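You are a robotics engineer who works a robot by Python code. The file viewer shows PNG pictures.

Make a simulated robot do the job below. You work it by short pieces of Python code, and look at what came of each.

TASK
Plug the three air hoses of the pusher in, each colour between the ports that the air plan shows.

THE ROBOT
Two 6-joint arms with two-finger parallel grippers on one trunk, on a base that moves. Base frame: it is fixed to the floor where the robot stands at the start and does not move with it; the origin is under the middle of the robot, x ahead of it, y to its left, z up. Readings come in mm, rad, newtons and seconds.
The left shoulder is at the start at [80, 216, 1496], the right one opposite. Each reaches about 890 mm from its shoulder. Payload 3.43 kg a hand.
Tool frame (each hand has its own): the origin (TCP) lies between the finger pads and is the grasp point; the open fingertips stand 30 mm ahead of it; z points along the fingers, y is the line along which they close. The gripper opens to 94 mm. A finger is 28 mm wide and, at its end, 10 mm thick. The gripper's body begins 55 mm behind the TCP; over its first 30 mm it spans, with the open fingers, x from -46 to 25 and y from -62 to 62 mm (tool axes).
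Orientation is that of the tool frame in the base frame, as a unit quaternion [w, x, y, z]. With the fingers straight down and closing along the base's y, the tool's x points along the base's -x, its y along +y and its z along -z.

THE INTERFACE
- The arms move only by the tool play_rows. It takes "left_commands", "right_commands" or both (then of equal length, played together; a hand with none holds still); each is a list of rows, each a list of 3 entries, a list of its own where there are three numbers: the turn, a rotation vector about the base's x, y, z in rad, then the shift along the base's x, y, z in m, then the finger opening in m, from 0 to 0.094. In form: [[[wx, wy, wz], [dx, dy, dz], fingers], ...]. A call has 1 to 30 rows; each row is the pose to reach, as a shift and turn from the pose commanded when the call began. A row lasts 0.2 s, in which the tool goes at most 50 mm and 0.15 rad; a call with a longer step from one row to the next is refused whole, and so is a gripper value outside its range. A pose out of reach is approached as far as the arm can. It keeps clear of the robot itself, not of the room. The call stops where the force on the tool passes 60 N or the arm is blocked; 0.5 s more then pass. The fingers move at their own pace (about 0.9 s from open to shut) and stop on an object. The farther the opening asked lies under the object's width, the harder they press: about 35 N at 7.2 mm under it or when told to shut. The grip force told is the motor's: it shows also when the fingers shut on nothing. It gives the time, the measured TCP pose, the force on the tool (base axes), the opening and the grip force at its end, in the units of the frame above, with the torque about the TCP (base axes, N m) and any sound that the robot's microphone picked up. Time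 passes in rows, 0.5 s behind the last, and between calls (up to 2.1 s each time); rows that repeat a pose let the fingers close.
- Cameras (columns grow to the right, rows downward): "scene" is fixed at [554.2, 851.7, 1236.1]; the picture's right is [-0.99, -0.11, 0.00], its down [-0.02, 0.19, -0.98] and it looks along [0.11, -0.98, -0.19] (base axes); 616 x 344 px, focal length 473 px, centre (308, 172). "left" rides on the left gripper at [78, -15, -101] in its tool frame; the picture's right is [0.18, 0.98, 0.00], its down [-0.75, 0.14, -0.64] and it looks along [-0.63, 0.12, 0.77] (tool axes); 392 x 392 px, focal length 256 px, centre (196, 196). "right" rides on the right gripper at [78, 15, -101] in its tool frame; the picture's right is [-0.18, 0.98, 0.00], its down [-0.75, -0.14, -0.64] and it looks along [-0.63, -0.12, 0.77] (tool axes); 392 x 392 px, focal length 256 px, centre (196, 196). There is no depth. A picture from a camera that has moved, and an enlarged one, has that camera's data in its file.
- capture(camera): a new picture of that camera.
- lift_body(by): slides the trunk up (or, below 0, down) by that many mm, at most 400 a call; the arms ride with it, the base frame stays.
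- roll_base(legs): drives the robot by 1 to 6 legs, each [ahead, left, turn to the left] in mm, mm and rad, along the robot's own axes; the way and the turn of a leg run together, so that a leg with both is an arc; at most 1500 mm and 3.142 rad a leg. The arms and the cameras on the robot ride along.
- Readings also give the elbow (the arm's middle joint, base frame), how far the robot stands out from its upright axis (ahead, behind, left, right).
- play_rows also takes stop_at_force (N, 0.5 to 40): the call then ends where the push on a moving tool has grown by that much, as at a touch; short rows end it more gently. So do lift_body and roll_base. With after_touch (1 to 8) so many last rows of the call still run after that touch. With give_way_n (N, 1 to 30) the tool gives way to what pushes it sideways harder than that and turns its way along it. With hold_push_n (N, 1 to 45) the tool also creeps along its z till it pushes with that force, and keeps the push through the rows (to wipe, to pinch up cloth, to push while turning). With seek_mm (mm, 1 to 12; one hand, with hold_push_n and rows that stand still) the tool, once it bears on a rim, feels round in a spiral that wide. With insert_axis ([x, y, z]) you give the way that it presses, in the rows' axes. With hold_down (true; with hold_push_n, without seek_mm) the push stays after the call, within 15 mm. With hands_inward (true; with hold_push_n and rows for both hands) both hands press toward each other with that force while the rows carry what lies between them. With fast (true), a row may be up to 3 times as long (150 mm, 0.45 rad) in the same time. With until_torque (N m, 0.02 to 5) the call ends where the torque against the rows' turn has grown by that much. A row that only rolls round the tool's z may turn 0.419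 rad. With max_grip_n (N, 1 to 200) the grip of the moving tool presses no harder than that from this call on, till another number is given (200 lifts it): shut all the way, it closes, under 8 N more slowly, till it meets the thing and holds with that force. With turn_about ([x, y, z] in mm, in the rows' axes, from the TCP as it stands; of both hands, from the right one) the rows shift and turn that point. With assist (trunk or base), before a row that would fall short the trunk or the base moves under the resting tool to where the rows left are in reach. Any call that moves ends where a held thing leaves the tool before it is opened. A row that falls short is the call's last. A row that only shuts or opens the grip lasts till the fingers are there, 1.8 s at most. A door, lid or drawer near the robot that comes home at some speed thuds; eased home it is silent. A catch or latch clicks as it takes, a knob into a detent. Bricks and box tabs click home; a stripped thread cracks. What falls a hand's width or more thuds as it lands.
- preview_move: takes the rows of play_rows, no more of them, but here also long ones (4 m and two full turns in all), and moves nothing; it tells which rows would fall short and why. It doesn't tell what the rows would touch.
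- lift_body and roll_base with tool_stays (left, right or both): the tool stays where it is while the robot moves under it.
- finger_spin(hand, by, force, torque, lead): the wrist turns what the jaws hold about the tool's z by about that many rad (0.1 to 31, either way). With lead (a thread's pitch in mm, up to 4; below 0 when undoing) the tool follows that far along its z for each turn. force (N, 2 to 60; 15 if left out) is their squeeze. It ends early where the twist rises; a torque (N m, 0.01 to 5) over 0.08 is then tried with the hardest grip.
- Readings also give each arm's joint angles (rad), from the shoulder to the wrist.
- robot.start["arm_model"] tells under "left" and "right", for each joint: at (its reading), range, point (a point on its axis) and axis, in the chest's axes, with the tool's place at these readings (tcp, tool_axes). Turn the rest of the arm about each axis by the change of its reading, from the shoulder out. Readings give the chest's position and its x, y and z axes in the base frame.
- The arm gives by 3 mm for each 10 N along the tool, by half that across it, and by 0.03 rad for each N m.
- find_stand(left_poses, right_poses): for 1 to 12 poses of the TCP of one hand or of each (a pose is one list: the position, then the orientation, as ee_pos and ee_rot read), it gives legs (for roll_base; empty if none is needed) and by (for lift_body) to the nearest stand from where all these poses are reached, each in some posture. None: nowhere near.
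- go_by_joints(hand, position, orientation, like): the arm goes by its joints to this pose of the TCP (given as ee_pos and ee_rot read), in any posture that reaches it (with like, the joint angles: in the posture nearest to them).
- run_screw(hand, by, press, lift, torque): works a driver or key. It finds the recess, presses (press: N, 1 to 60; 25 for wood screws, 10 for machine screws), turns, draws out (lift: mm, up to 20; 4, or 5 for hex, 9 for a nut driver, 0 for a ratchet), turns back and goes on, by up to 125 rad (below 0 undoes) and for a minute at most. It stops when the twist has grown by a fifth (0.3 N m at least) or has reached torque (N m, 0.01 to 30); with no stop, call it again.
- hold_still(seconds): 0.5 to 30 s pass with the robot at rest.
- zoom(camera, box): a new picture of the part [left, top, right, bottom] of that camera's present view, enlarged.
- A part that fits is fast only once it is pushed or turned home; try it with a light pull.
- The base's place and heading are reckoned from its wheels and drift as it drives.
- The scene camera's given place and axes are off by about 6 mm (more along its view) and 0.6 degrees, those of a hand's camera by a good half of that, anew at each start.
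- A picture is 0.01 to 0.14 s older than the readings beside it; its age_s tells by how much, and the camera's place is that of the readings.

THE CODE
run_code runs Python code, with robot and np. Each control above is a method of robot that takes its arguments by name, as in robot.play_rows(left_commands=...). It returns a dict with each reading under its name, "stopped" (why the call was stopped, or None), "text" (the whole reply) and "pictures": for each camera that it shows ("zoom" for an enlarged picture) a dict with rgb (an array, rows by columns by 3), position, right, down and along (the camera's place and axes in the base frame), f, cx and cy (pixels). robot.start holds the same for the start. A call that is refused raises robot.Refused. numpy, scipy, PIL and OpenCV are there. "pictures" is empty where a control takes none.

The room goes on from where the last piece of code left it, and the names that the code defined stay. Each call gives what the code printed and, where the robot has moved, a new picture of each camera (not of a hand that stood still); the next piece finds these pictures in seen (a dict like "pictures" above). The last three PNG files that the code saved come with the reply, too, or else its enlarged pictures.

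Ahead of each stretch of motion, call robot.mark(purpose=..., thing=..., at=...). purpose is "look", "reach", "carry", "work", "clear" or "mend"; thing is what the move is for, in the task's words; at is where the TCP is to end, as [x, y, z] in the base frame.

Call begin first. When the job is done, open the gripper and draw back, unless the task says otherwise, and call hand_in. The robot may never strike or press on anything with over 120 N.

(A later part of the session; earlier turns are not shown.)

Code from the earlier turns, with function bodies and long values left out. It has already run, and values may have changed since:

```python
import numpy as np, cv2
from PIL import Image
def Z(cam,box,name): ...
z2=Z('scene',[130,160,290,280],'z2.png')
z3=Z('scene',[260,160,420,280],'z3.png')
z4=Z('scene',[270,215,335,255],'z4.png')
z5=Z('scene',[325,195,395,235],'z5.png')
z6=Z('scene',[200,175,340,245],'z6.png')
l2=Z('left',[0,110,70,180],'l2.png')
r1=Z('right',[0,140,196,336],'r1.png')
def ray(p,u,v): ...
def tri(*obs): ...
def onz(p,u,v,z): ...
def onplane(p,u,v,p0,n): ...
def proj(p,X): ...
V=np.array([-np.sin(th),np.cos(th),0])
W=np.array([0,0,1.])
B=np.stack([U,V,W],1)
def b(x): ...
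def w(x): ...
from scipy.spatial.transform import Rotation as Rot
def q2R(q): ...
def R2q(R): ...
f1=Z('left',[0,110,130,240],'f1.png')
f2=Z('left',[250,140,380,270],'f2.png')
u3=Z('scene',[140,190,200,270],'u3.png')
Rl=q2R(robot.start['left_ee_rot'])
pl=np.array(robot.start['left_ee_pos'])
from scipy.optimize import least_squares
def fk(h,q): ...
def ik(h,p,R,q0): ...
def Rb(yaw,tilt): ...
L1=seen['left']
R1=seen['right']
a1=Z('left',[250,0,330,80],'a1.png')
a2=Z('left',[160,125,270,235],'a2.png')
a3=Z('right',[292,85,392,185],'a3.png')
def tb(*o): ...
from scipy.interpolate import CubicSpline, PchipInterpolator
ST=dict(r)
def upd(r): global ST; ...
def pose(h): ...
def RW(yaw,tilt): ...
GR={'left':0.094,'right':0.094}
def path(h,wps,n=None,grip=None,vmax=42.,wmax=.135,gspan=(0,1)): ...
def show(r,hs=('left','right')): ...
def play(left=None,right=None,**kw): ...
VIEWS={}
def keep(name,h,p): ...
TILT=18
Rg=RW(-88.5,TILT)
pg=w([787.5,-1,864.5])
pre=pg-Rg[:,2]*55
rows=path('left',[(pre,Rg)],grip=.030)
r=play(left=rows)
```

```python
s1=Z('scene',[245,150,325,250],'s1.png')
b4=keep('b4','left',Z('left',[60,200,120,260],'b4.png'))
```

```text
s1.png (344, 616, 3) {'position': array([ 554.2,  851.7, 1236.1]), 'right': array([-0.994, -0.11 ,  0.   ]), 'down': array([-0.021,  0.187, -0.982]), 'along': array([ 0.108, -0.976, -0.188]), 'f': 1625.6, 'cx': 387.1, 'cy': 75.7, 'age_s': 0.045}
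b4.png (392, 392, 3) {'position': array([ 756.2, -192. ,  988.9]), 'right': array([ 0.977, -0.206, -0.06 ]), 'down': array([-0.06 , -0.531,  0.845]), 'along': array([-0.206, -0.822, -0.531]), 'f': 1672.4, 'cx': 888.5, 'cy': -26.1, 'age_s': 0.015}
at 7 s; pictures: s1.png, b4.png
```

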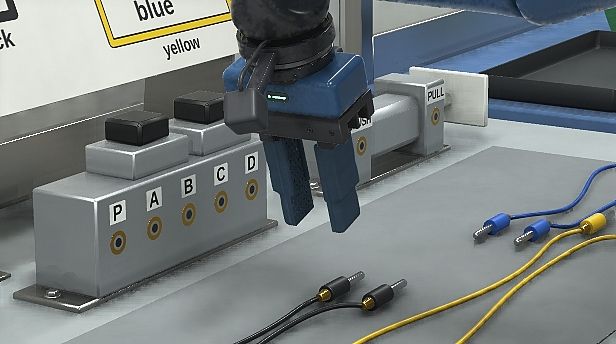

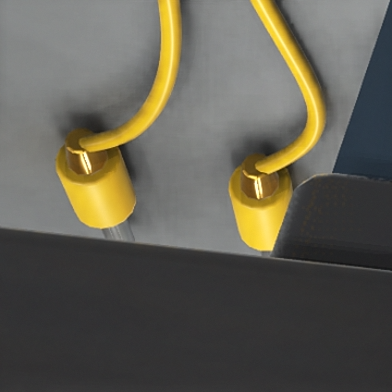

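```python
def nominal(p):
    tp,tR=p['pose'];C=np.stack([p['right'],p['down'],p['along']],1)
    u_,_,vt=np.linalg.svd(C);C=u_@vt
    return tR.T@(np.array(p['position'])-tp),tR.T@C
for k in ('L1','L2','R1'): print(k,*nominal(VIEWS[k]))
NOM={'left':nominal(VIEWS['L2']),'right':nominal(VIEWS['R1'])}
CAL={'left':np.zeros(6),'right':np.zeros(6)}
def camT(h,c=None):
    c=CAL[h] if c is None else c
    return NOM[h][0]+c[:3],Rot.from_rotvec(c[3:]).as_matrix()@NOM[h][1]
def fix(p,c=None,dp=None):
    t,C=camT(p['hand'],c);tp,tR=p['pose']
    if dp is not None: tp=tp+dp[:3];tR=Rot.from_rotvec(dp[3:]).as_matrix()@tR
    q=dict(p);q['position']=tp+tR@t;CC=tR@C;q['right'],q['down'],q['along']=CC.T;return q
def tool(p,c=None):
    t,C=camT(p['hand'],c);q=dict(p);q['position']=t;q['right'],q['down'],q['along']=C.T;return q
for nm,p in (('f1',f1),('f2',f2)):
    p=dict(p);p['hand']='left';p['pose']=(pl,Rl);VIEWS[nm]=p
OBS=[('a1','bn_tip',108,67),('a1','bn_tail',369,122),('a1','bf_tip',52,246),('a1','bf_tail',296,295),
     ('b1','bn_tail',72,33),('b1','bn_tip',63,328),('b1','bf_tail',317,82),('b1','bf_tip',252,360),
     ('a2','D',119,110),('a2','C',224,128),('a2','B',326,145),('b2','D',85,256),('b2','C',176,190),('b2','B',302,100),
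     ('b4','yn_tail',81,143),('b4','yf_tail',256,167),('a3','yn_tail',335,37),('a3','yf_tail',293,171)]
# finger corners: view, sign x, y, u, v
FOB=[('f1',1,-47,330,38),('f1',-1,-47,335,166),('f2',1,47,92,36),('f2',-1,47,42,146),('b3',1,15,292,68),('b3',-1,15,256,190),('b3',1,-15,120,38)]
def bundle(verbose=True):
    names=sorted({o[1] for o in OBS})
    X0=[]
    for n in names: X0.append(tri(*[(fix(VIEWS[v]),u,vv) for v,nn,u,vv in OBS if nn==n])[0])
    x0=np.r_[CAL['left'],CAL['right'],13.5,29,0,np.ravel(X0)]
    def f(x):
        c={'left':x[:6],'right':x[6:12]};X=x[15:].reshape(-1,3);res=[]
        for v,n,u,vv in OBS:
            p=fix(VIEWS[v],c[VIEWS[v]['hand']]);P=X[names.index(n)]
            dist=np.linalg.norm(P-p['position'])
            res+=list((proj(p,P)-[u,vv])/p['f']*dist/(0.3+dist*.001))
        for v,sx,y,u,vv in FOB:
            p=tool(VIEWS[v],c[VIEWS[v]['hand']])
            res+=list((proj(p,[sx*x[12],y+np.sign(y)*x[14],x[13]])-[u,vv])/p['f']*150/.5)
        for h in c: res+=list(c[h][:3]/3)+list(c[h][3:]/.006)
        res+=[(x[12]-13.5)/1,(x[13]-29.5)/1.5,x[14]/1]
        return np.array(res)
    s=least_squares(f,x0,x_scale=np.r_[[1,1,1,.003,.003,.003]*2,np.ones(len(x0)-12)])
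    CAL['left']=s.x[:6];CAL['right']=s.x[6:12]
    PT={n:s.x[15+3*i:18+3*i] for i,n in enumerate(names)}
    if verbose:
        print('cal',CAL,'finger',s.x[12:15],'rms',np.sqrt(np.mean(s.fun**2)),'max',np.abs(s.fun).max())
        for n in names: print(n,b(PT[n]).round(1))
    return PT,s
PT,sol=bundle();print(sol.fun.round(1))
```

```text
L1 [  77.594  -14.65  -101.042] [[ 0.184 -0.753 -0.632]
 [ 0.983  0.139  0.12 ]
 [-0.003 -0.643  0.766]]
L2 [ 79.708 -13.776 -99.232] [[ 0.185 -0.752 -0.633]
 [ 0.983  0.142  0.119]
 [ 0.001 -0.644  0.765]]
R1 [  77.424   14.75  -100.354] [[-0.183 -0.753 -0.633]
 [ 0.983 -0.141 -0.116]
 [-0.002 -0.643  0.766]]
cal {'left': array([-1.531, -0.398,  1.042, -0.004,  0.001, -0.001]), 'right': array([-1.339, -0.54 , -0.375,  0.   , -0.002,  0.001])} finger [13.756 29.679  0.764] rms 0.4567794933034579 max 1.688868284559844
B [934.7 -21.  864. ]
C [934.9 -66.1 864.1]
D [ 935.3 -111.   864.1]
bf_tail [787.7  12.6 828.2]
bf_tip [789.3 -54.4 828.7]
bn_tail [748.8  11.6 828.1]
bn_tip [750.6 -54.9 828.9]
yf_tail [ 688.  -254.2  828.4]
yn_tail [ 649.5 -253.1  828.8]
[ 0.6 -1.3 -0.1  0.2 -0.   0.  -0.2  0.9 -0.2 -0.   1.7  0.4 -0.8 -0.2
 -0.  -0.   0.   0.4  0.   0.1  0.1  0.4 -0.2 -0.1 -0.1 -0.  -0.2 -0.1
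 -0.  -0.  -0.  -0.  -0.   0.  -0.   0.  -0.  -0.1 -0.5  0.9  0.3 -0.1
 -0.2  0.6 -0.4  0.   0.1 -1.7  0.3  0.3 -0.5 -0.1  0.3 -0.7  0.1 -0.1
 -0.4 -0.2 -0.1  0.1 -0.3  0.2  0.3  0.1  0.8]
at 7 s; pictures: none, as the robot has not moved
```

```python
def grip(h,wd,**kw):
    return play(**{h:[[[0,0,0],[0,0,0],wd]]},**kw)
Rg=RW(-88.6,TILT);pg=w([787.9,2.0,855.2])
rows=path('left',[(pg,Rg)],vmax=18)
print(len(rows))
robot.mark(purpose='reach',thing='black hose, far plug',at=pg.tolist())
r=play(left=rows)
c1=keep('c1','left',Z('left',[140,100,260,220],'c1.png'))
c2=Z('scene',[270,205,330,250],'c2.png')
```

```text
5
stopped: None clock 8.4
left b [787.1   0.  854.1] yaw -88.6 tilt 18.0 roll 0.1 F [0.1 0.4 2.7] M [0.02 0.04 0.01] w 30.0 g 0.4 q [-0.136, 0.239, 0.0, 1.121, 0.319, -1.325, -1.501]
left joints allow a turn about the tool's z of: [1.396, -4.363]
c1.png (392, 392, 3) {'position': array([ 747.5, -210.2,  926.8]), 'right': array([ 0.977, -0.208, -0.055]), 'down': array([-0.066, -0.533,  0.843]), 'along': array([-0.204, -0.82 , -0.534]), 'f': 836.2, 'cx': 182.9, 'cy': 313.6, 'age_s': 0.046}
c2.png (344, 616, 3) {'position': array([ 554.2,  851.7, 1236.1]), 'right': array([-0.994, -0.11 ,  0.   ]), 'down': array([-0.021,  0.187, -0.982]), 'along': array([ 0.108, -0.976, -0.188]), 'f': 3612.5, 'cx': 369.2, 'cy': -252.3, 'age_s': 0.042}
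at 8 s; pictures: scene, left, c1.png, c2.png
```

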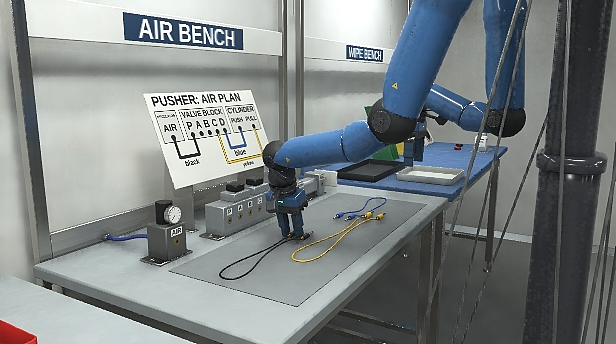

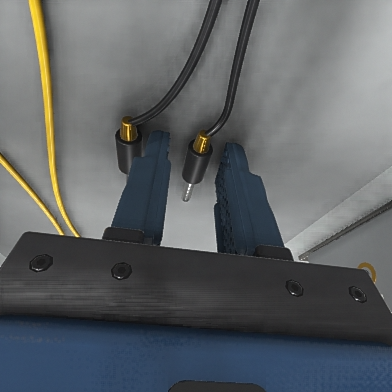

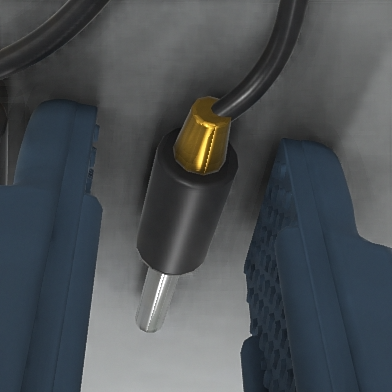

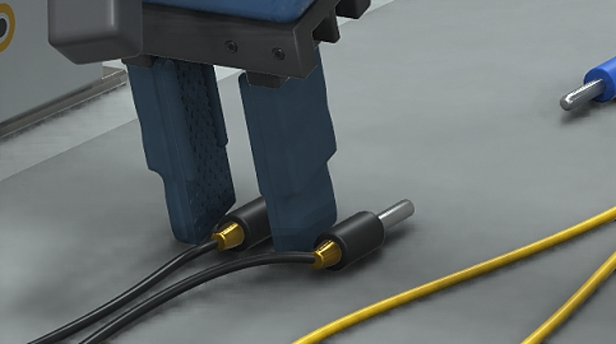

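```python
# grip frame G: forward, left, up, at the TCP, for a hand leaning by TILT
G=Rb(0,TILT)   # tool -> grip frame
def ing(p):
    q=tool(p)
    for k in('position','right','down','along'): q[k]=G@q[k]
    return q
g=ing(c1)
for n,(u,v) in dict(tail=(210,110),tip=(149,330)).items(): print(n,onz(g,u,v,-25.9))
r=grip('left',0.0)
c3=keep('c3','left',Z('left',[155,115,235,215],'c3.png'))
```

```text
tail [-13.879   1.306 -25.9  ]
tip [ 53.703   1.676 -25.9  ]
stopped: None clock 9.6
left b [786.6   0.1 854. ] yaw -88.6 tilt 17.9 roll 0.2 F [-1.3 -0.1  4.1] M [0.02 0.08 0.02] w 12.5 g 35.4 q [-0.136, 0.239, 0.0, 1.122, 0.319, -1.326, -1.499]
left joints allow a turn about the tool's z of: [1.396, -4.363]
c3.png (392, 392, 3) {'position': array([ 747.2, -210. ,  926.9]), 'right': array([ 0.977, -0.207, -0.056]), 'down': array([-0.065, -0.534,  0.843]), 'along': array([-0.204, -0.82 , -0.535]), 'f': 1003.5, 'cx': 199.9, 'cy': 317.5, 'age_s': 0.043}
at 10 s; pictures: scene, left, c3.png
```

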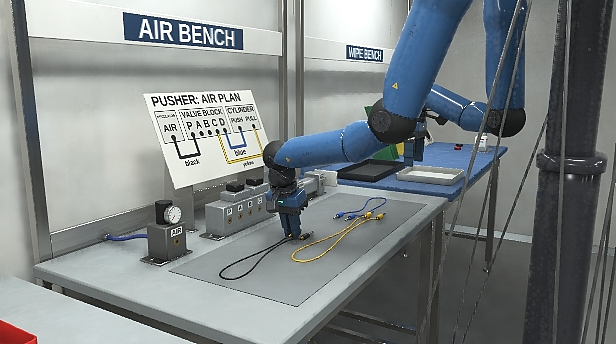

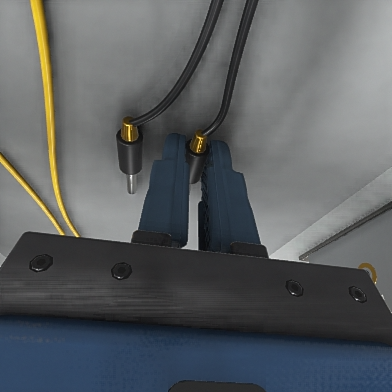

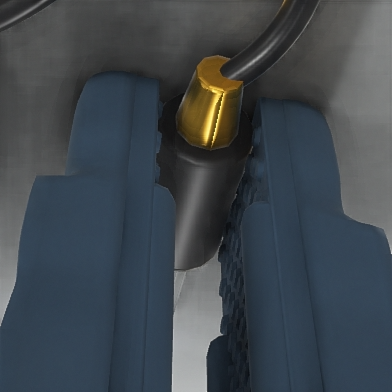

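```python
g=ing(c3)
print('tail',onz(g,215,75,-25.9),'bodyfront top',onz(g,186,270,-18.9))
Rp=RW(0.4,TILT)
rows=path('left',[(w([789,12,895]),RW(-82,TILT)),(w([812,105,915]),RW(-40,TILT)),(w([845,200,898]),Rp)])
print(len(rows))
robot.mark(purpose='carry',thing='black hose to port AIR',at=w([910,258.5,890]).tolist())
r=play(left=rows)
L3=keep('L3','left',seen['left'])
print(proj(fix(L3),w([934,258.5,864])),proj(fix(L3),w([934.2,69,864])))
```

```text
tail [-13.052  -0.81  -25.9  ] bodyfront top [ 21.09    1.617 -18.9  ]
16
stopped: None clock 13.1
left b [847.  201.1 897. ] yaw 0.9 tilt 18.2 roll 0.2 F [-0.2  0.8 -0.4] M [0.01 0.01 0.  ] w 12.5 g 34.7 q [0.187, 0.216, 0.0, 1.29, 0.061, -1.196, -0.202]
left joints allow a turn about the tool's z of: [2.793, -3.142]
[241.741 221.619] [  8.298 189.704]
at 13 s; pictures: scene, left
```

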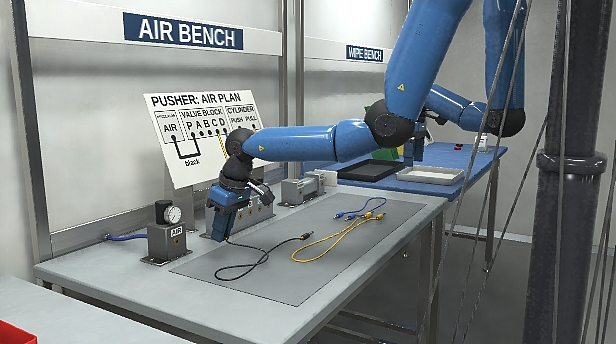

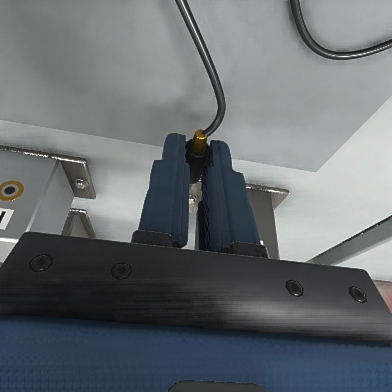

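```python
d1=keep('d1','left',Z('left',[230,170,300,240],'d1.png'))
d2=keep('d2','left',Z('left',[0,135,100,235],'d2.png'))
d3=Z('scene',[140,205,240,270],'d3.png')
```

```text
d1.png (392, 392, 3) {'position': array([ 755.3, -124.7,  969.3]), 'right': array([ 0.216,  0.975, -0.055]), 'down': array([ 0.53 , -0.07 ,  0.845]), 'along': array([ 0.82 , -0.212, -0.532]), 'f': 1433.5, 'cx': -190.4, 'cy': 145.6, 'age_s': 0.036}
d2.png (392, 392, 3) {'position': array([ 755.3, -124.7,  969.3]), 'right': array([ 0.216,  0.975, -0.055]), 'down': array([ 0.53 , -0.07 ,  0.845]), 'along': array([ 0.82 , -0.212, -0.532]), 'f': 1003.5, 'cx': 768.3, 'cy': 239.1, 'age_s': 0.036}
d3.png (344, 616, 3) {'position': array([ 554.2,  851.7, 1236.1]), 'right': array([-0.994, -0.11 ,  0.   ]), 'down': array([-0.021,  0.187, -0.982]), 'along': array([ 0.108, -0.976, -0.188]), 'f': 2501.0, 'cx': 932.5, 'cy': -174.6, 'age_s': 0.033}
at 13 s; pictures: d1.png, d2.png, d3.png
```

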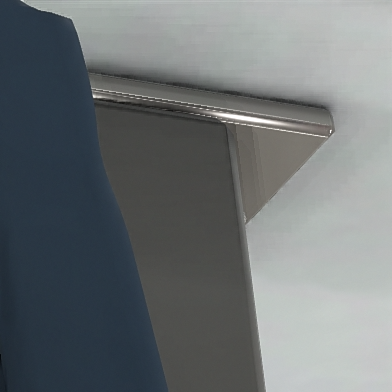

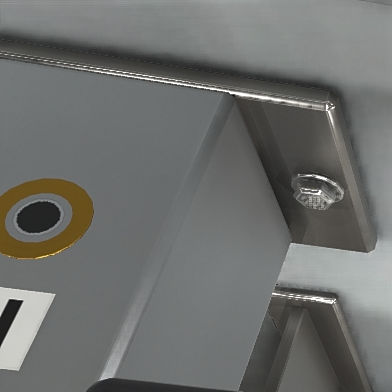

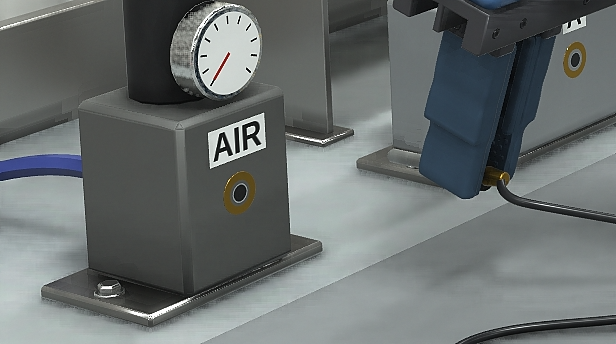

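```python
d4=keep('d4','left',Z('left',[155,115,235,215],'d4.png'))
d5=Z('scene',[185,215,245,255],'d5.png')
d6=Z('scene',[140,225,200,270],'d6.png')
```

```text
d4.png (392, 392, 3) {'position': array([ 755.3, -124.7,  969.3]), 'right': array([ 0.216,  0.975, -0.055]), 'down': array([ 0.53 , -0.07 ,  0.845]), 'along': array([ 0.82 , -0.212, -0.532]), 'f': 1003.5, 'cx': 199.9, 'cy': 317.5, 'age_s': 0.036}
d5.png (344, 616, 3) {'position': array([ 554.2,  851.7, 1236.1]), 'right': array([-0.994, -0.11 ,  0.   ]), 'down': array([-0.021,  0.187, -0.982]), 'along': array([ 0.108, -0.976, -0.188]), 'f': 4064.1, 'cx': 1107.8, 'cy': -369.8, 'age_s': 0.033}
d6.png (344, 616, 3) {'position': array([ 554.2,  851.7, 1236.1]), 'right': array([-0.994, -0.11 ,  0.   ]), 'down': array([-0.021,  0.187, -0.982]), 'along': array([ 0.108, -0.976, -0.188]), 'f': 3612.5, 'cx': 1362.9, 'cy': -405.2, 'age_s': 0.033}
at 13 s; pictures: d4.png, d5.png, d6.png
```

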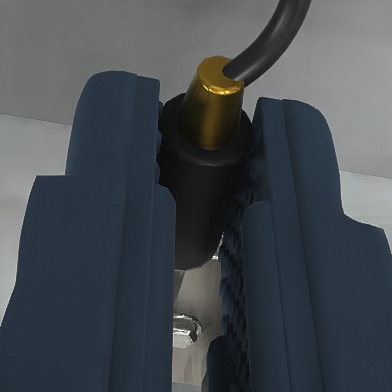

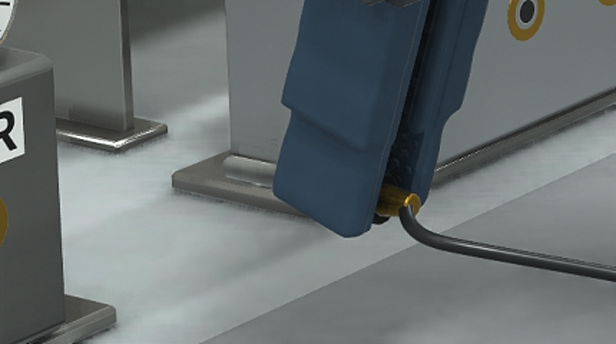

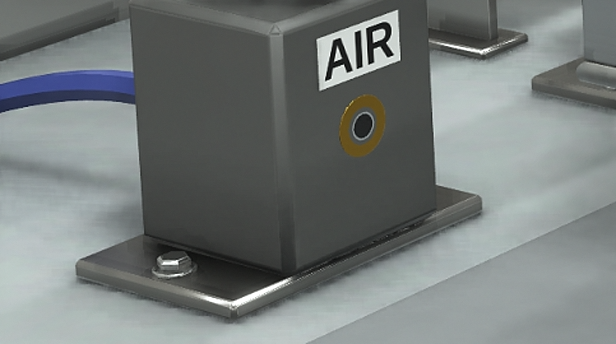

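```python
for nm,p in dict(z2=z2,z3=z3,z4=z4,z5=z5,z6=z6,d3=d3,d5=d5,d6=d6,u3=u3).items():
    p=dict(p);p['hand']='scene';VIEWS[nm]=p
OBS+=[('d2','P',40,216),('z6','P',131,218),('z6','B',221,182),('z6','C',263,166),('z6','D',302,150),('z6','A',177,199),
      ('z4','bn_tail',294,205),('z4','bn_tip',402,146),('z4','bf_tail',184,187),('z4','bf_tip',296,126),('z5','yn_tail',447,204),('z5','yf_tail',346,188),
      ('d1','regplate',332,131),('d6','regplate',233,307),('d1','regbody',231,124),('d6','regbody',289,274),
      ('d2','valplate',329,106),('z6','valplate',83,301),('d2','valbody',232,94),('z6','valbody',107,289),
      ('d6','AIR',363,126),('z6','PUSH',442,94),('L1','PUSH',62,134),('z6','PULL',537,57)]
PORTS=['AIR','P','A','B','C','D','PUSH','PULL']
SC=np.zeros(6);DP={}
def key(p): return (p['hand'],)+tuple(np.round(p['pose'][0],1))
def fixs(p,c=None):
    c=SC if c is None else c
    q=dict(p);Rr=Rot.from_rotvec(c[3:]).as_matrix();q['position']=np.array(p['position'])+c[:3]
    C=np.stack([p['right'],p['down'],p['along']],1);u_,_,vt=np.linalg.svd(C);C=Rr@u_@vt
    q['right'],q['down'],q['along']=C.T;return q
def F(p):
    if p.get('hand','scene')=='scene': return fixs(p)
    return fix(p,dp=DP.get(key(p)))
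def bundle(verbose=True,only=None):
    global SC
    names=sorted({o[1] for o in OBS});keys=sorted({key(VIEWS[o[0]]) for o in OBS if VIEWS[o[0]]['hand']!='scene'})
    X0=[]
    for n in names:
        ob=[(F(VIEWS[v]),u,vv) for v,nn,u,vv in OBS if nn==n]
        X0.append(PT[n] if n in PT else (onz(*ob[0],864) if n in PORTS else (tri(*ob)[0] if len(ob)>1 else onz(*ob[0],828))))
    nk=len(keys);o1=23;o2=o1+6*nk
    x0=np.r_[CAL['left'],CAL['right'],13.5,29,0,SC,934.5,0,np.ravel([DP.get(k,np.zeros(6)) for k in keys]),np.ravel(X0)]
    def f(x):
        c={'left':x[:6],'right':x[6:12]};dp=x[o1:o2].reshape(-1,6);X=x[o2:].reshape(-1,3);res=[];cache={}
        for v,n,u,vv in OBS:
            if v not in cache:
                q=VIEWS[v];cache[v]=fixs(q,x[15:21]) if q['hand']=='scene' else fix(q,c[q['hand']],dp[keys.index(key(q))])
            p=cache[v];P=X[names.index(n)];dist=np.linalg.norm(P-p['position'])
            res+=list((proj(p,P)-[u,vv])/p['f']*dist/(0.25+dist/p['f']*1.0))
        for v,sx,y,u,vv in FOB:
            p=tool(VIEWS[v],c[VIEWS[v]['hand']])
            res+=list((proj(p,[sx*x[12],y+np.sign(y)*x[14],x[13]])-[u,vv])/p['f']*150/.5)
        for h in c: res+=list(c[h][:3]/3)+list(c[h][3:]/.006)
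        res+=[(x[12]-13.5)/1,(x[13]-29.5)/1.5,x[14]/1]
        res+=list(x[15:18]/20)+list(x[18:21]/.025)+list((dp/[.8,.8,.8,.0025,.0025,.0025]).ravel())
        pb=np.array([b(X[names.index(n)]) for n in PORTS])
        res+=list((pb[:,2]-pb[:,2].mean())/.5)
        res+=list((pb[:,0]-x[21]-x[22]*pb[:,1])/np.array([4,.2,.2,.2,.2,.2,4,4]))
        res+=[(pb[6,0]-pb[7,0]-x[22]*(pb[6,1]-pb[7,1]))/.5]+list(np.diff(pb[1:6,1],2)/.3)
        if 'regbody' in names:
            rb=b(X[names.index('regbody')]);vb=b(X[names.index('valbody')])
            res+=[((pb[0,0]-rb[0])-(pb[1,0]-vb[0]))/.7]
        return np.array(res)
    sc=np.r_[[1,1,1,.003,.003,.003]*2,1,1,1,[1,1,1,.003,.003,.003],1,.003,[1,1,1,.003,.003,.003]*nk,np.ones(3*len(names))]
    s=least_squares(f,x0,x_scale=sc,loss='soft_l1',f_scale=1.5,max_nfev=30)
    CAL['left']=s.x[:6];CAL['right']=s.x[6:12];SC=s.x[15:21]
    for i,k in enumerate(keys): DP[k]=s.x[o1+6*i:o1+6*i+6]
    for i,n in enumerate(names): PT[n]=s.x[o2+3*i:o2+3*i+3]
    if verbose:
        print('cal',CAL,'scene',SC,'finger',s.x[12:15],'face',s.x[21],'normal yaw',-np.degrees(s.x[22]),'rms',np.sqrt(np.mean(s.fun**2)))
        for n in names:
            if only is None or n in only: print(n,b(PT[n]).round(1))
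        print([(o[0],o[1],s.fun[2*i:2*i+2].round(1).tolist()) for i,o in enumerate(OBS) if np.abs(s.fun[2*i:2*i+2]).max()>1.8])
    return s
sol=bundle()
print('dp now',DP[key(L3)])
tailp=tri((F(VIEWS['d5']),411,203),(F(d4),215,75));print('tail',b(tailp[0]),tailp[1])
for vv in (200,201,202): print('tip',b(onplane(F(VIEWS['d5']),223,165,w([0,vv,0]),V)))
```

```text
cal {'left': array([-1.216, -0.338,  0.217, -0.004,  0.001,  0.001]), 'right': array([-1.412,  1.059, -0.832, -0.002, -0.002,  0.001])} scene [-15.945   7.598  -1.465   0.008   0.003   0.009] finger [13.778 29.559  0.921] face 934.7446641604218 normal yaw 0.15320079644657328 rms 0.38767484804396984
A [934.7  24.3 864.3]
AIR [934.3 257.8 864.1]
B [934.8 -20.7 864.1]
C [934.9 -65.7 864.1]
D [ 935.  -110.7  864.2]
P [934.5  69.3 864.1]
PULL [ 936.3 -443.4  864.1]
PUSH [ 936.2 -295.7  864.2]
bf_tail [787.6  13.5 828.6]
bf_tip [789.1 -53.7 828.7]
bn_tail [748.9  12.7 829. ]
bn_tip [750.4 -54.1 828.7]
regbody [934.  290.2 827.9]
regplate [935.8 310.5 824.6]
valbody [934.2  94.1 827.3]
valplate [935.2 114.2 825.8]
yf_tail [ 688.  -251.7  829.1]
yn_tail [ 649.8 -250.5  829.4]
[('a1', 'bn_tip', [0.2, -1.8]), ('b1', 'bn_tip', [1.9, -0.2])]
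dp now [-0.213 -0.05   0.104 -0.     0.    -0.   ]
tail [834.385 200.277 871.156] [0.37, 0.37]
tip [901.487 200.    870.4  ]
tip [900.554 201.    870.854]
tip [899.62  202.    871.308]
at 13 s; pictures: none, as the robot has not moved
```

```python
YAW=0.2
Rp=RW(YAW,TILT);AX=B@np.array([np.cos(np.radians(YAW)),np.sin(np.radians(YAW)),0])
def Gw(R): return R@G.T   # grip frame -> world
tipL=np.array([54.2,-0.4,-26.2])
def tcp_for(port,tip,depth,R=None):
    R=Rp if R is None else R
    return PT[port]+AX*depth-Gw(R)@tip
rows=path('left',[(tcp_for('AIR',tipL,-20)-V*12,Rp),(tcp_for('AIR',tipL,-7),Rp)],vmax=20)
print(len(rows),b(tcp_for('AIR',tipL,-7)))
r=play(left=rows)
e1=Z('scene',[160,222,220,256],'e1.png')
e2=keep('e2','left',Z('left',[155,135,245,235],'e2.png'))
for dd in (-7,0): print(proj(F(e1),PT['AIR']+AX*dd))
```

```text
5 [873.057 258.023 890.302]
stopped: None clock 14.6
left b [872.2 257.7 890.7] yaw -0.2 tilt 18.0 roll -0.1 F [-0.4 -0.3 -0.3] M [ 0.01  0.04 -0.01] w 12.5 g 34.9 q [0.297, 0.351, 0.0, 1.079, 0.108, -1.131, -0.346]
left joints allow a turn about the tool's z of: [2.618, -3.316]
e1.png (344, 616, 3) {'position': array([ 554.2,  851.7, 1236.1]), 'right': array([-0.994, -0.11 ,  0.   ]), 'down': array([-0.021,  0.187, -0.982]), 'along': array([ 0.108, -0.976, -0.188]), 'f': 4781.3, 'cx': 1501.9, 'cy': -505.9, 'age_s': 0.013}
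e2.png (392, 392, 3) {'position': array([800.9, -81.8, 962.9]), 'right': array([ 0.231,  0.971, -0.058]), 'down': array([ 0.53 , -0.075,  0.844]), 'along': array([ 0.816, -0.226, -0.533]), 'f': 1003.5, 'cx': 180.3, 'cy': 239.1, 'age_s': 0.017}
[201.061 202.215]
[178.549 196.926]
at 15 s; pictures: scene, left, e1.png, e2.png
```

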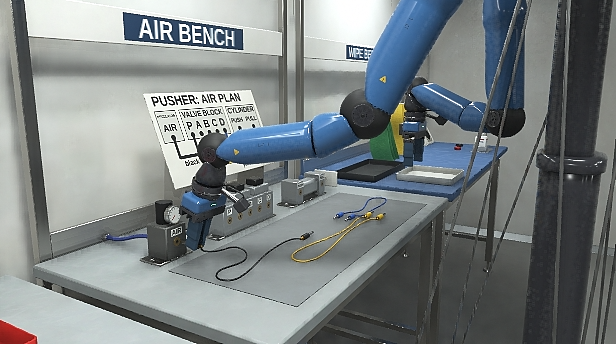

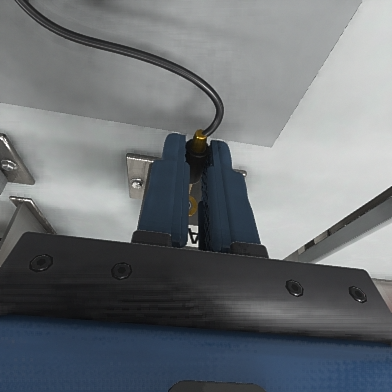

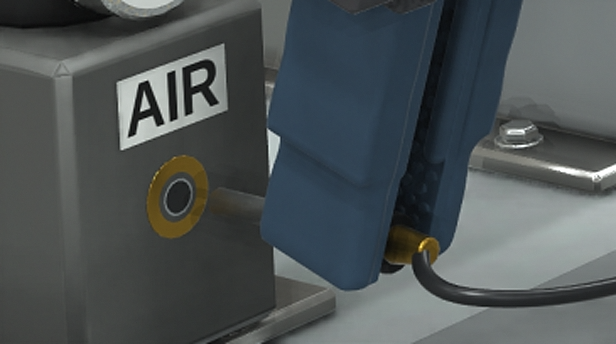

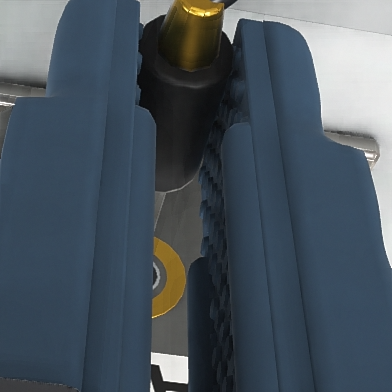

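```python
def circle(p,c,ax,rad,n=48):
    a=np.cross(ax,W);a/=np.linalg.norm(a);bb=np.cross(a,ax)
    return np.array([proj(p,c+rad*(a*np.cos(t)+bb*np.sin(t))) for t in np.linspace(0,2*np.pi,n)])
def overlay(p,name,ports=(),plug=None,sc=2,gain=1.0):
    q=F(p);im=cv2.resize(np.clip(p['rgb']*gain,0,255).astype(np.uint8),None,fx=sc,fy=sc,interpolation=cv2.INTER_CUBIC)
    def dr(pts,col):
        for x in pts: cv2.circle(im,tuple(np.round((x+.0)*sc).astype(int).tolist()),1,col,-1)
    for n in ports:
        for rad in (3.5,10): dr(circle(q,PT[n]-AX*0,AX,rad,28),(0,255,0))
    if plug is not None:
        h,tip=plug;tp,tR=pose(h);g=Gw(tR)
        for s_,rad in ((-3,3),(-29.5,3),(-29.5,7),(-57.5,7),(-67,2.8)):
            dr(circle(q,tp+g@(tip+[s_,0,0]),g[:,0],rad,20),(255,0,0))
    Image.fromarray(im).save(name)
overlay(e2,'o1.png',['AIR'],('left',tipL),gain=1.4)
overlay(e1,'o2.png',['AIR'],('left',tipL),gain=1.6)
```

```text
at 15 s; pictures: o1.png, o2.png
```

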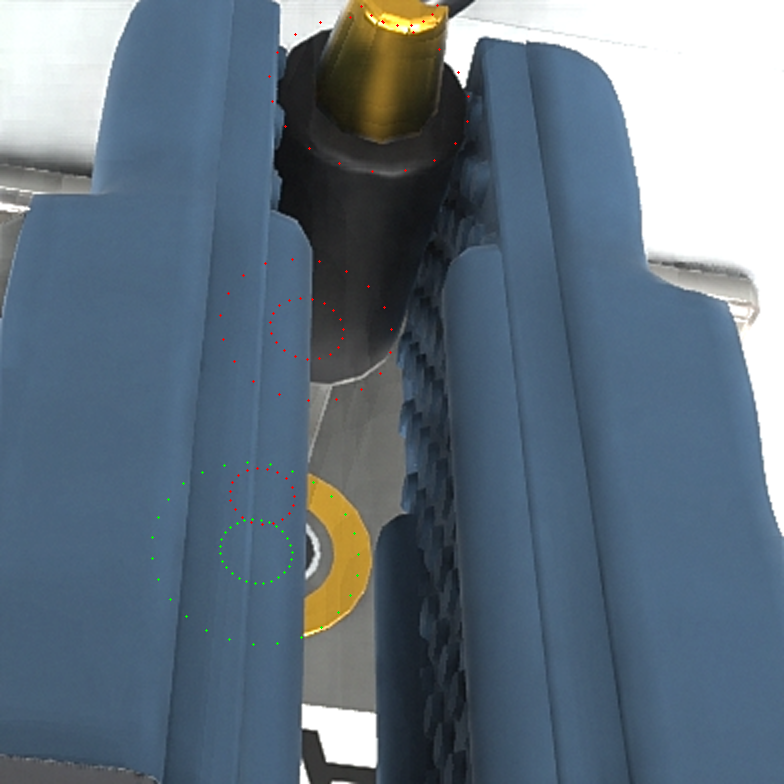

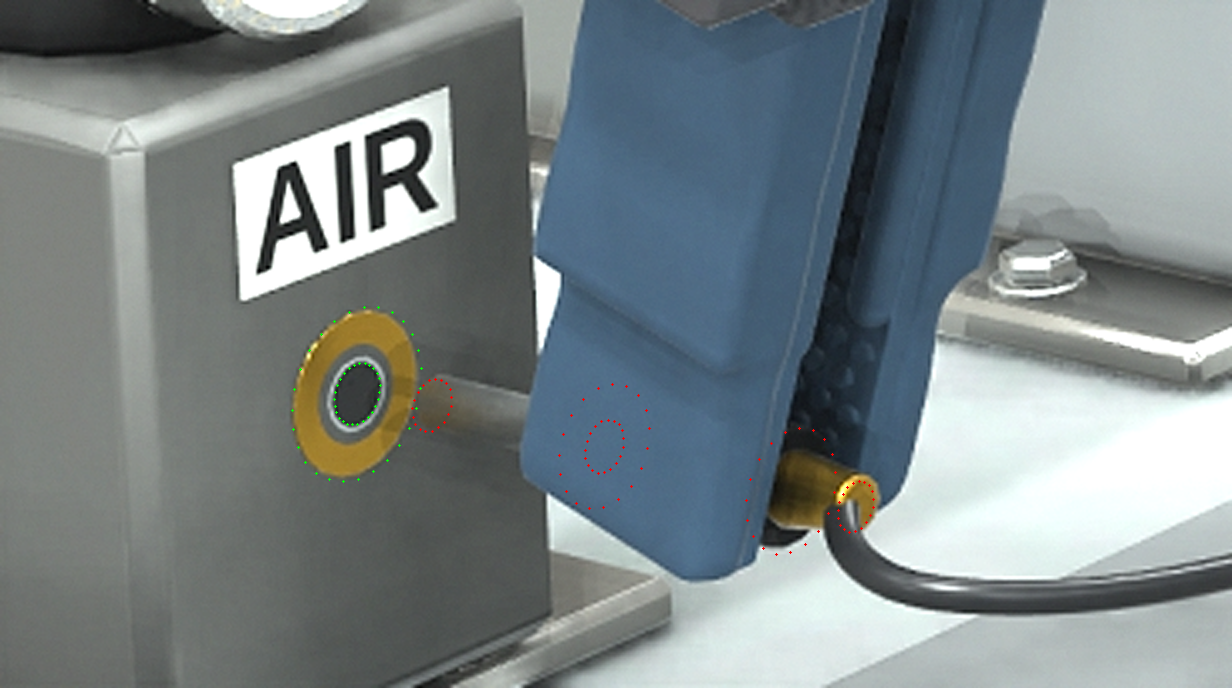

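```python
PT['AIR']=PT['AIR']+V*1.6
def feed(h,steps,g=None,**kw):
    g=GR[h] if g is None else g
    return play(**{h:[[[0,0,0],(np.array(s)/1000).tolist(),g] for s in steps]},**kw)
def depth(h,port,tip):
    tp,tR=pose(h);return (B.T@(tp+Gw(tR)@tip-PT[port])).round(1)
robot.mark(purpose='work',thing='black hose into port AIR',at=tcp_for('AIR',tipL,29).tolist())
off=V*2.0
steps=[off*.7+AX*2,off+AX*5]+[off+AX*d for d in (8,11,15,19,23,27,31,34)]
r=feed('left',steps,stop_at_force=8)
print(depth('left','AIR',tipL))
e1=Z('scene',[160,222,220,256],'e1.png')
```

```text
stopped: stopped in row 10 (left hand): the force on the tool changed by as much as was asked; the commanded pose now lies on the row's line, as far along as the tool got clock 17.2
left b [900.4 260.4 890.5] yaw -0.1 tilt 17.9 roll -0.2 F [ 0.4  0.6 -0.4] M [0.01 0.   0.04] w 12.5 g 35.4 q [0.286, 0.454, 0.0, 0.913, 0.106, -1.073, -0.34]
left joints allow a turn about the tool's z of: [2.618, -3.316]
stopped in row 10 (left hand): the force on the tool changed by as much as was asked; the commanded pose now lies on the row's line, as far along as the tool got
[20.3  0.4  0.1]
e1.png (344, 616, 3) {'position': array([ 554.2,  851.7, 1236.1]), 'right': array([-0.994, -0.11 ,  0.   ]), 'down': array([-0.021,  0.187, -0.982]), 'along': array([ 0.108, -0.976, -0.188]), 'f': 4781.3, 'cx': 1501.9, 'cy': -505.9, 'age_s': 0.028}
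at 17 s; pictures: scene, left, e1.png
```

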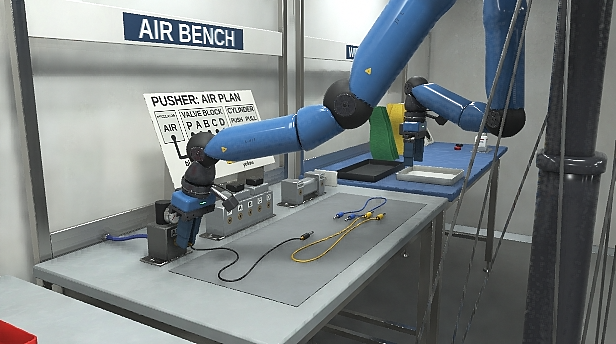

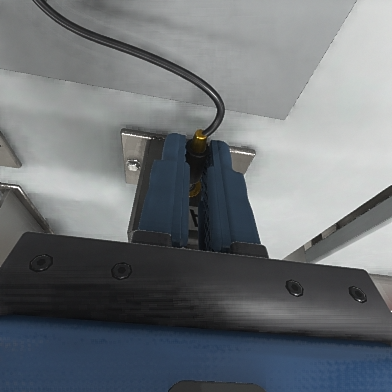

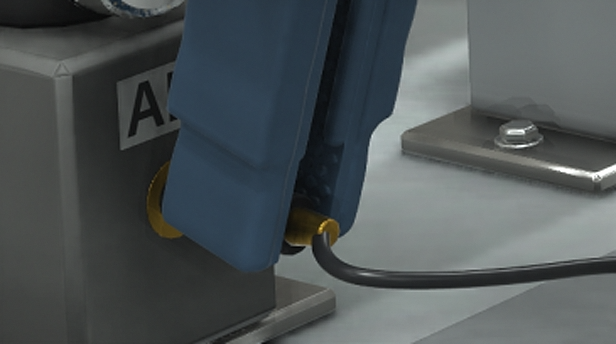

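```python
e3=keep('e3','left',Z('left',[155,115,235,215],'e3.png'))
r=feed('left',[AX*d for d in (2,4,6,8,9.5,11,12.5,14)],stop_at_force=28)
print(depth('left','AIR',tipL))
e4=keep('e4','left',Z('left',[155,115,235,215],'e4.png'))
e1=Z('scene',[160,222,220,256],'e1.png')
```

```text
e3.png (392, 392, 3) {'position': array([828.4, -88. , 964.2]), 'right': array([ 0.231,  0.971, -0.059]), 'down': array([ 0.534, -0.076,  0.842]), 'along': array([ 0.813, -0.226, -0.537]), 'f': 1003.5, 'cx': 199.9, 'cy': 317.5, 'age_s': 0.032}
stopped: None clock 19.2
left b [909.6 260.2 891.2] yaw 0.1 tilt 17.6 roll -0.0 F [-9.2  0.8  3.3] M [0.02 0.06 0.04] w 12.5 g 35.2 q [0.278, 0.503, 0.0, 0.833, 0.103, -1.045, -0.333]
left joints allow a turn about the tool's z of: [2.618, -3.316]
heard: snap
[29.3  0.4  0.5]
e4.png (392, 392, 3) {'position': array([836.4, -93.4, 964. ]), 'right': array([ 0.231,  0.971, -0.057]), 'down': array([ 0.537, -0.078,  0.84 ]), 'along': array([ 0.811, -0.225, -0.539]), 'f': 1003.5, 'cx': 199.9, 'cy': 317.5, 'age_s': 0.028}
e1.png (344, 616, 3) {'position': array([ 554.2,  851.7, 1236.1]), 'right': array([-0.994, -0.11 ,  0.   ]), 'down': array([-0.021,  0.187, -0.982]), 'along': array([ 0.108, -0.976, -0.188]), 'f': 4781.3, 'cx': 1501.9, 'cy': -505.9, 'age_s': 0.025}
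at 19 s; pictures: scene, left, e3.png, e4.png, e1.png
```

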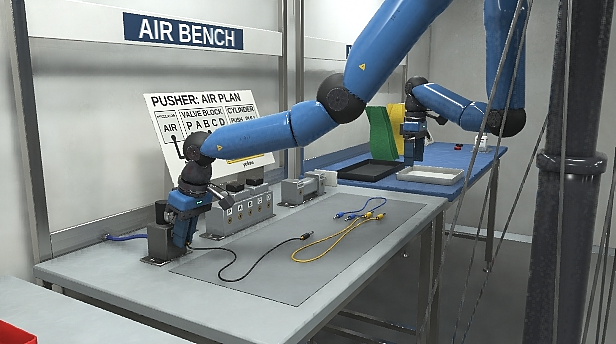

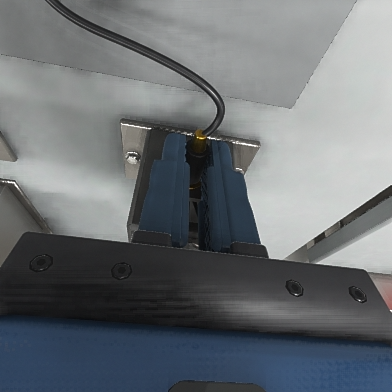

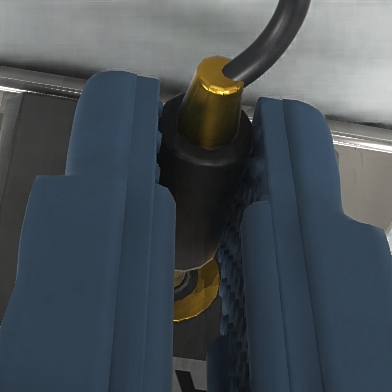

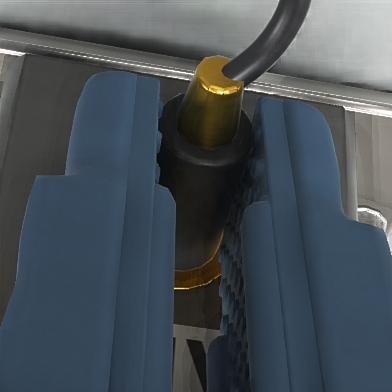

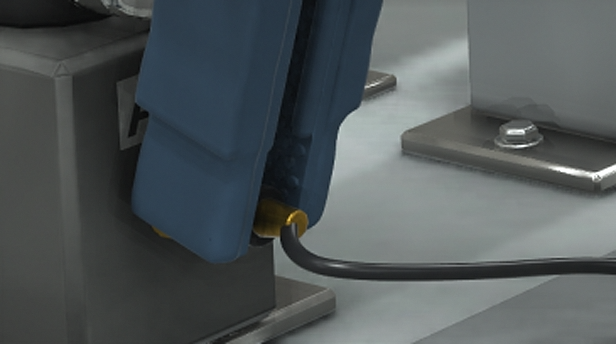

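```python
r=feed('left',[AX*d for d in (-2.5,-4.5,-6,-6,-6)])
print(depth('left','AIR',tipL))
e4=keep('e4','left',Z('left',[155,115,235,215],'e4.png'))
e5=Z('scene',[200,215,340,295],'e5.png')
e6=Z('scene',[275,220,335,254],'e6.png')
```

```text
stopped: None clock 20.2
left b [909.3 260.2 890.8] yaw -0.1 tilt 18.1 roll -0.1 F [-0.   0.5  4.1] M [ 0.03 -0.1   0.04] w 12.5 g 35.2 q [0.279, 0.489, 0.0, 0.855, 0.106, -1.042, -0.337]
left joints allow a turn about the tool's z of: [2.618, -3.316]
[29.3  0.3  0.6]
e4.png (392, 392, 3) {'position': array([835.5, -92.6, 962.1]), 'right': array([ 0.231,  0.971, -0.058]), 'down': array([ 0.529, -0.075,  0.845]), 'along': array([ 0.816, -0.226, -0.532]), 'f': 1003.5, 'cx': 199.9, 'cy': 317.5, 'age_s': 0.023}
e5.png (344, 616, 3) {'position': array([ 554.2,  851.7, 1236.1]), 'right': array([-0.994, -0.11 ,  0.   ]), 'down': array([-0.021,  0.187, -0.982]), 'along': array([ 0.108, -0.976, -0.188]), 'f': 2032.0, 'cx': 471.4, 'cy': -184.9, 'age_s': 0.019}
e6.png (344, 616, 3) {'position': array([ 554.2,  851.7, 1236.1]), 'right': array([-0.994, -0.11 ,  0.   ]), 'down': array([-0.021,  0.187, -0.982]), 'along': array([ 0.108, -0.976, -0.188]), 'f': 4781.3, 'cx': 338.4, 'cy': -485.6, 'age_s': 0.019}
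at 20 s; pictures: scene, e4.png, e5.png, e6.png
```

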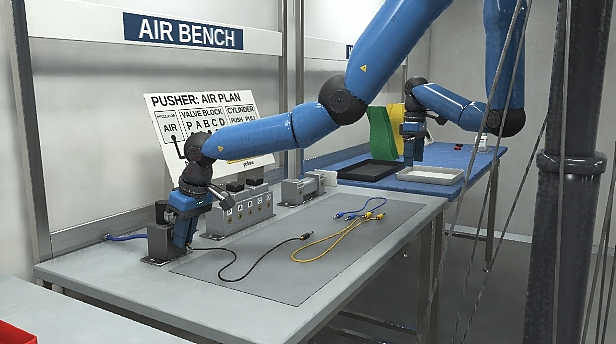

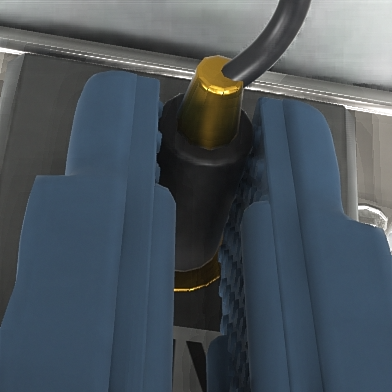

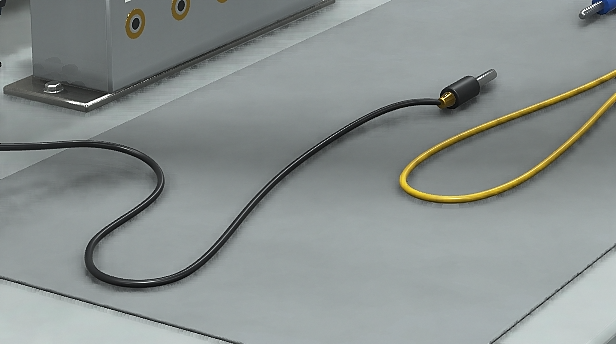

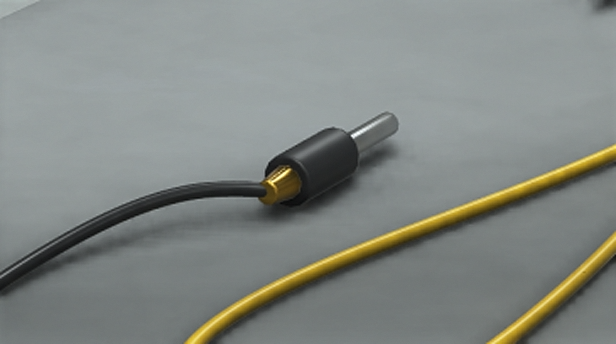

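```python
r=feed('left',[AX*d for d in (-2,-3.2,-3.2,-3.2)])
print(depth('left','AIR',tipL))
e4=keep('e4','left',Z('left',[155,115,235,215],'e4.png'))
for n,(u,v) in dict(tail=(267,191),tip=(396,120)).items(): print(n,b(onz(F(e6),u,v,828.8)).round(1))
print('before',b(PT['bn_tail']),b(PT['bn_tip']))
```

```text
stopped: None clock 21.1
left b [909.3 259.4 889.6] yaw 0.0 tilt 18.6 roll -0.0 F [ 7.5 -0.2  0.3] M [ 0.01 -0.17  0.08] w 12.5 g 35.0 q [0.281, 0.476, 0.0, 0.878, 0.108, -1.045, -0.337]
left joints allow a turn about the tool's z of: [2.618, -3.316]
[29.5 -0.5 -0.1]
e4.png (392, 392, 3) {'position': array([835. , -92.4, 961.7]), 'right': array([ 0.231,  0.971, -0.058]), 'down': array([ 0.525, -0.074,  0.848]), 'along': array([ 0.819, -0.227, -0.527]), 'f': 1003.5, 'cx': 199.9, 'cy': 317.5, 'age_s': 0.021}
tail [749.8  11.4 828.8]
tip [749.4 -54.3 828.8]
before [748.882  12.726 828.999] [750.396 -54.099 828.673]
at 21 s; pictures: scene, e4.png
```

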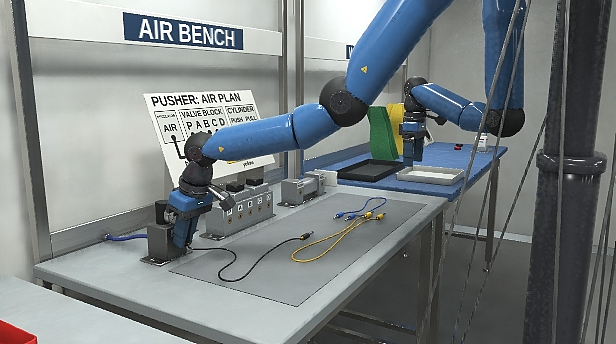

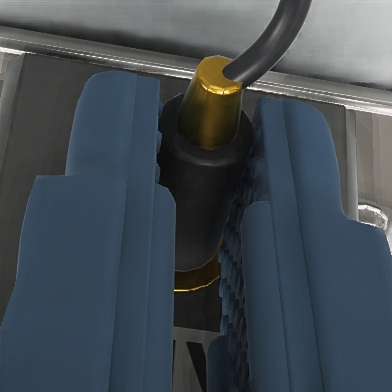

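```python
CMD={'left':(w([905.3,260.1,890.5]),RW(0,18.0)),'right':pose('right')}
_pose=pose
def path(h,wps,n=None,grip=None,vmax=42.,wmax=.135,gspan=(0,1),start=None,g0=None):
    p0,R0=CMD[h]
    ps,Rs0=(p0,R0) if start is None else start
    P=[ps]+[np.array(p,float) for p,_ in wps]
    Rs=[Rs0]+[R for _,R in wps]
    rv=[Rot.from_matrix(R@R0.T).as_rotvec() for R in Rs]
    vm=np.broadcast_to(vmax,len(wps))
    seg=[max(np.linalg.norm(P[i+1]-P[i])/vm[i],Rot.from_matrix(Rs[i+1]@Rs[i].T).magnitude()/wmax,1e-3) for i in range(len(P)-1)]
    s=np.r_[0,np.cumsum(seg)];T=s[-1]
    fp=PchipInterpolator(s/T,np.array(P)-p0);fr=PchipInterpolator(s/T,np.array(rv))
    def prof(t,a=.18):
        v=1/(1-a)
        return np.where(t<a,v*t*t/(2*a),np.where(t>1-a,1-v*(1-t)**2/(2*a),v*(t-a/2)))
    N=n or max(2,int(np.ceil(T*1.25)))
    while True:
        t=np.arange(1,N+1)/N;x=np.clip(prof(t),0,1)
        dp=fp(x);dr=fr(x)
        st=np.linalg.norm(np.diff(np.vstack([ps-p0,dp]),axis=0),axis=1).max()
        rr=Rot.from_rotvec(np.vstack([rv[0],dr]));sa=(rr[1:]*rr[:-1].inv()).magnitude().max()
        if st<49 and sa<.148: break
        N+=1
    g0=GR[h] if g0 is None else g0;g1=g0 if grip is None else grip
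    gt=np.clip((t-gspan[0])/max(gspan[1]-gspan[0],1e-6),0,1)
    return [[dr[i].tolist(),(dp[i]/1000).tolist(),float(g0+(g1-g0)*gt[i])] for i in range(N)]
_play=play
def play(left=None,right=None,**kw):
    r=_play(left=left,right=right,**kw)
    for h,rows in(('left',left),('right',right)):
        if rows is None: continue
        pm,Rm=pose(h)
        if r['stopped'] or kw.get('hold_push_n'):
            CMD[h]=(pm,Rm);continue
        p,R=CMD[h];p=p+np.array(rows[-1][1])*1000;R=Rot.from_rotvec(rows[-1][0]).as_matrix()@R
        if np.linalg.norm(ST[h+'_force'])<1.8:
            print('  meas-cmd',b(pm-p).round(1),np.degrees(B.T@Rot.from_matrix(Rm@R.T).as_rotvec()).round(2))
            p=p+.5*(pm-p);R=Rot.from_rotvec(.5*Rot.from_matrix(Rm@R.T).as_rotvec()).as_matrix()@R
        CMD[h]=(p,R)
    return r
def still(g): return [[0,0,0],[0,0,0],g]
ZG=855.2
def grasp_pose(tail,tip,tipoff=54.5):
    tail=np.array(tail,float);tip=np.array(tip,float);d=tip[:2]-tail[:2];d/=np.linalg.norm(d)
    mid=(tail[:2]+tip[:2])/2;c=mid+d*(33.4-tipoff)
    yaw=np.degrees(np.arctan2(d[1],d[0]))
    return w([c[0],c[1],ZG]),RW(yaw,TILT),yaw
pg,Rg,yaw=grasp_pose([749.4,12.2],[749.9,-54.2]);print(b(pg),yaw)
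robot.mark(purpose='clear',thing='black hose at port AIR',at=w([880,255,935]).tolist())
r=grip('left',0.030)
rows=path('left',[(w([882,255,932]),RW(-3,TILT)),(w([815,140,945]),RW(-45,TILT)),(pg-Rg[:,2]*42,Rg),(pg,Rg)],vmax=[25,42,42,18])
print(len(rows))
robot.mark(purpose='reach',thing='black hose, second plug',at=pg.tolist())
r=play(left=rows)
def check_grasp(h,name):
    box=[140,100,260,220] if h=='left' else [132,100,252,220]
    return keep(name,h,Z(h,box,name+'.png'))
g1=check_grasp('left','g1')
e1=Z('scene',[160,222,220,256],'e1.png')
```

```text
[749.491   0.099 855.2  ] -89.5685640315674
stopped: None clock 22.9
left b [909.8 259.2 889.4] yaw 0.0 tilt 18.3 roll 0.0 F [-0.1  0.4  0. ] M [-0.01 -0.01 -0.01] w 29.8 g 0.1 q [0.279, 0.487, 0.0, 0.859, 0.108, -1.04, -0.335]
left joints allow a turn about the tool's z of: [2.618, -3.316]
  meas-cmd [ 4.5 -0.9 -1.1] [ 0.03 -0.32  0.03]
23
stopped: None clock 27.9
left b [746.1   1.7 855.5] yaw -89.5 tilt 17.8 roll -0.1 F [-0.1  0.1  0.1] M [0. 0. 0.] w 29.8 g 0.1 q [-0.147, 0.117, 0.0, 1.286, 0.312, -1.372, -1.491]
left joints allow a turn about the tool's z of: [1.396, -4.363]
  meas-cmd [-3.4  1.6  0.3] [0.22 0.06 0.08]
g1.png (392, 392, 3) {'position': array([ 712.9, -193.5,  927.3]), 'right': array([ 0.973, -0.223, -0.058]), 'down': array([-0.073, -0.536,  0.841]), 'along': array([-0.218, -0.814, -0.538]), 'f': 836.2, 'cx': 182.9, 'cy': 313.6, 'age_s': 0.024}
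e1.png (344, 616, 3) {'position': array([ 554.2,  851.7, 1236.1]), 'right': array([-0.994, -0.11 ,  0.   ]), 'down': array([-0.021,  0.187, -0.982]), 'along': array([ 0.108, -0.976, -0.188]), 'f': 4781.3, 'cx': 1501.9, 'cy': -505.9, 'age_s': 0.021}
at 28 s; pictures: scene, left, g1.png, e1.png
```

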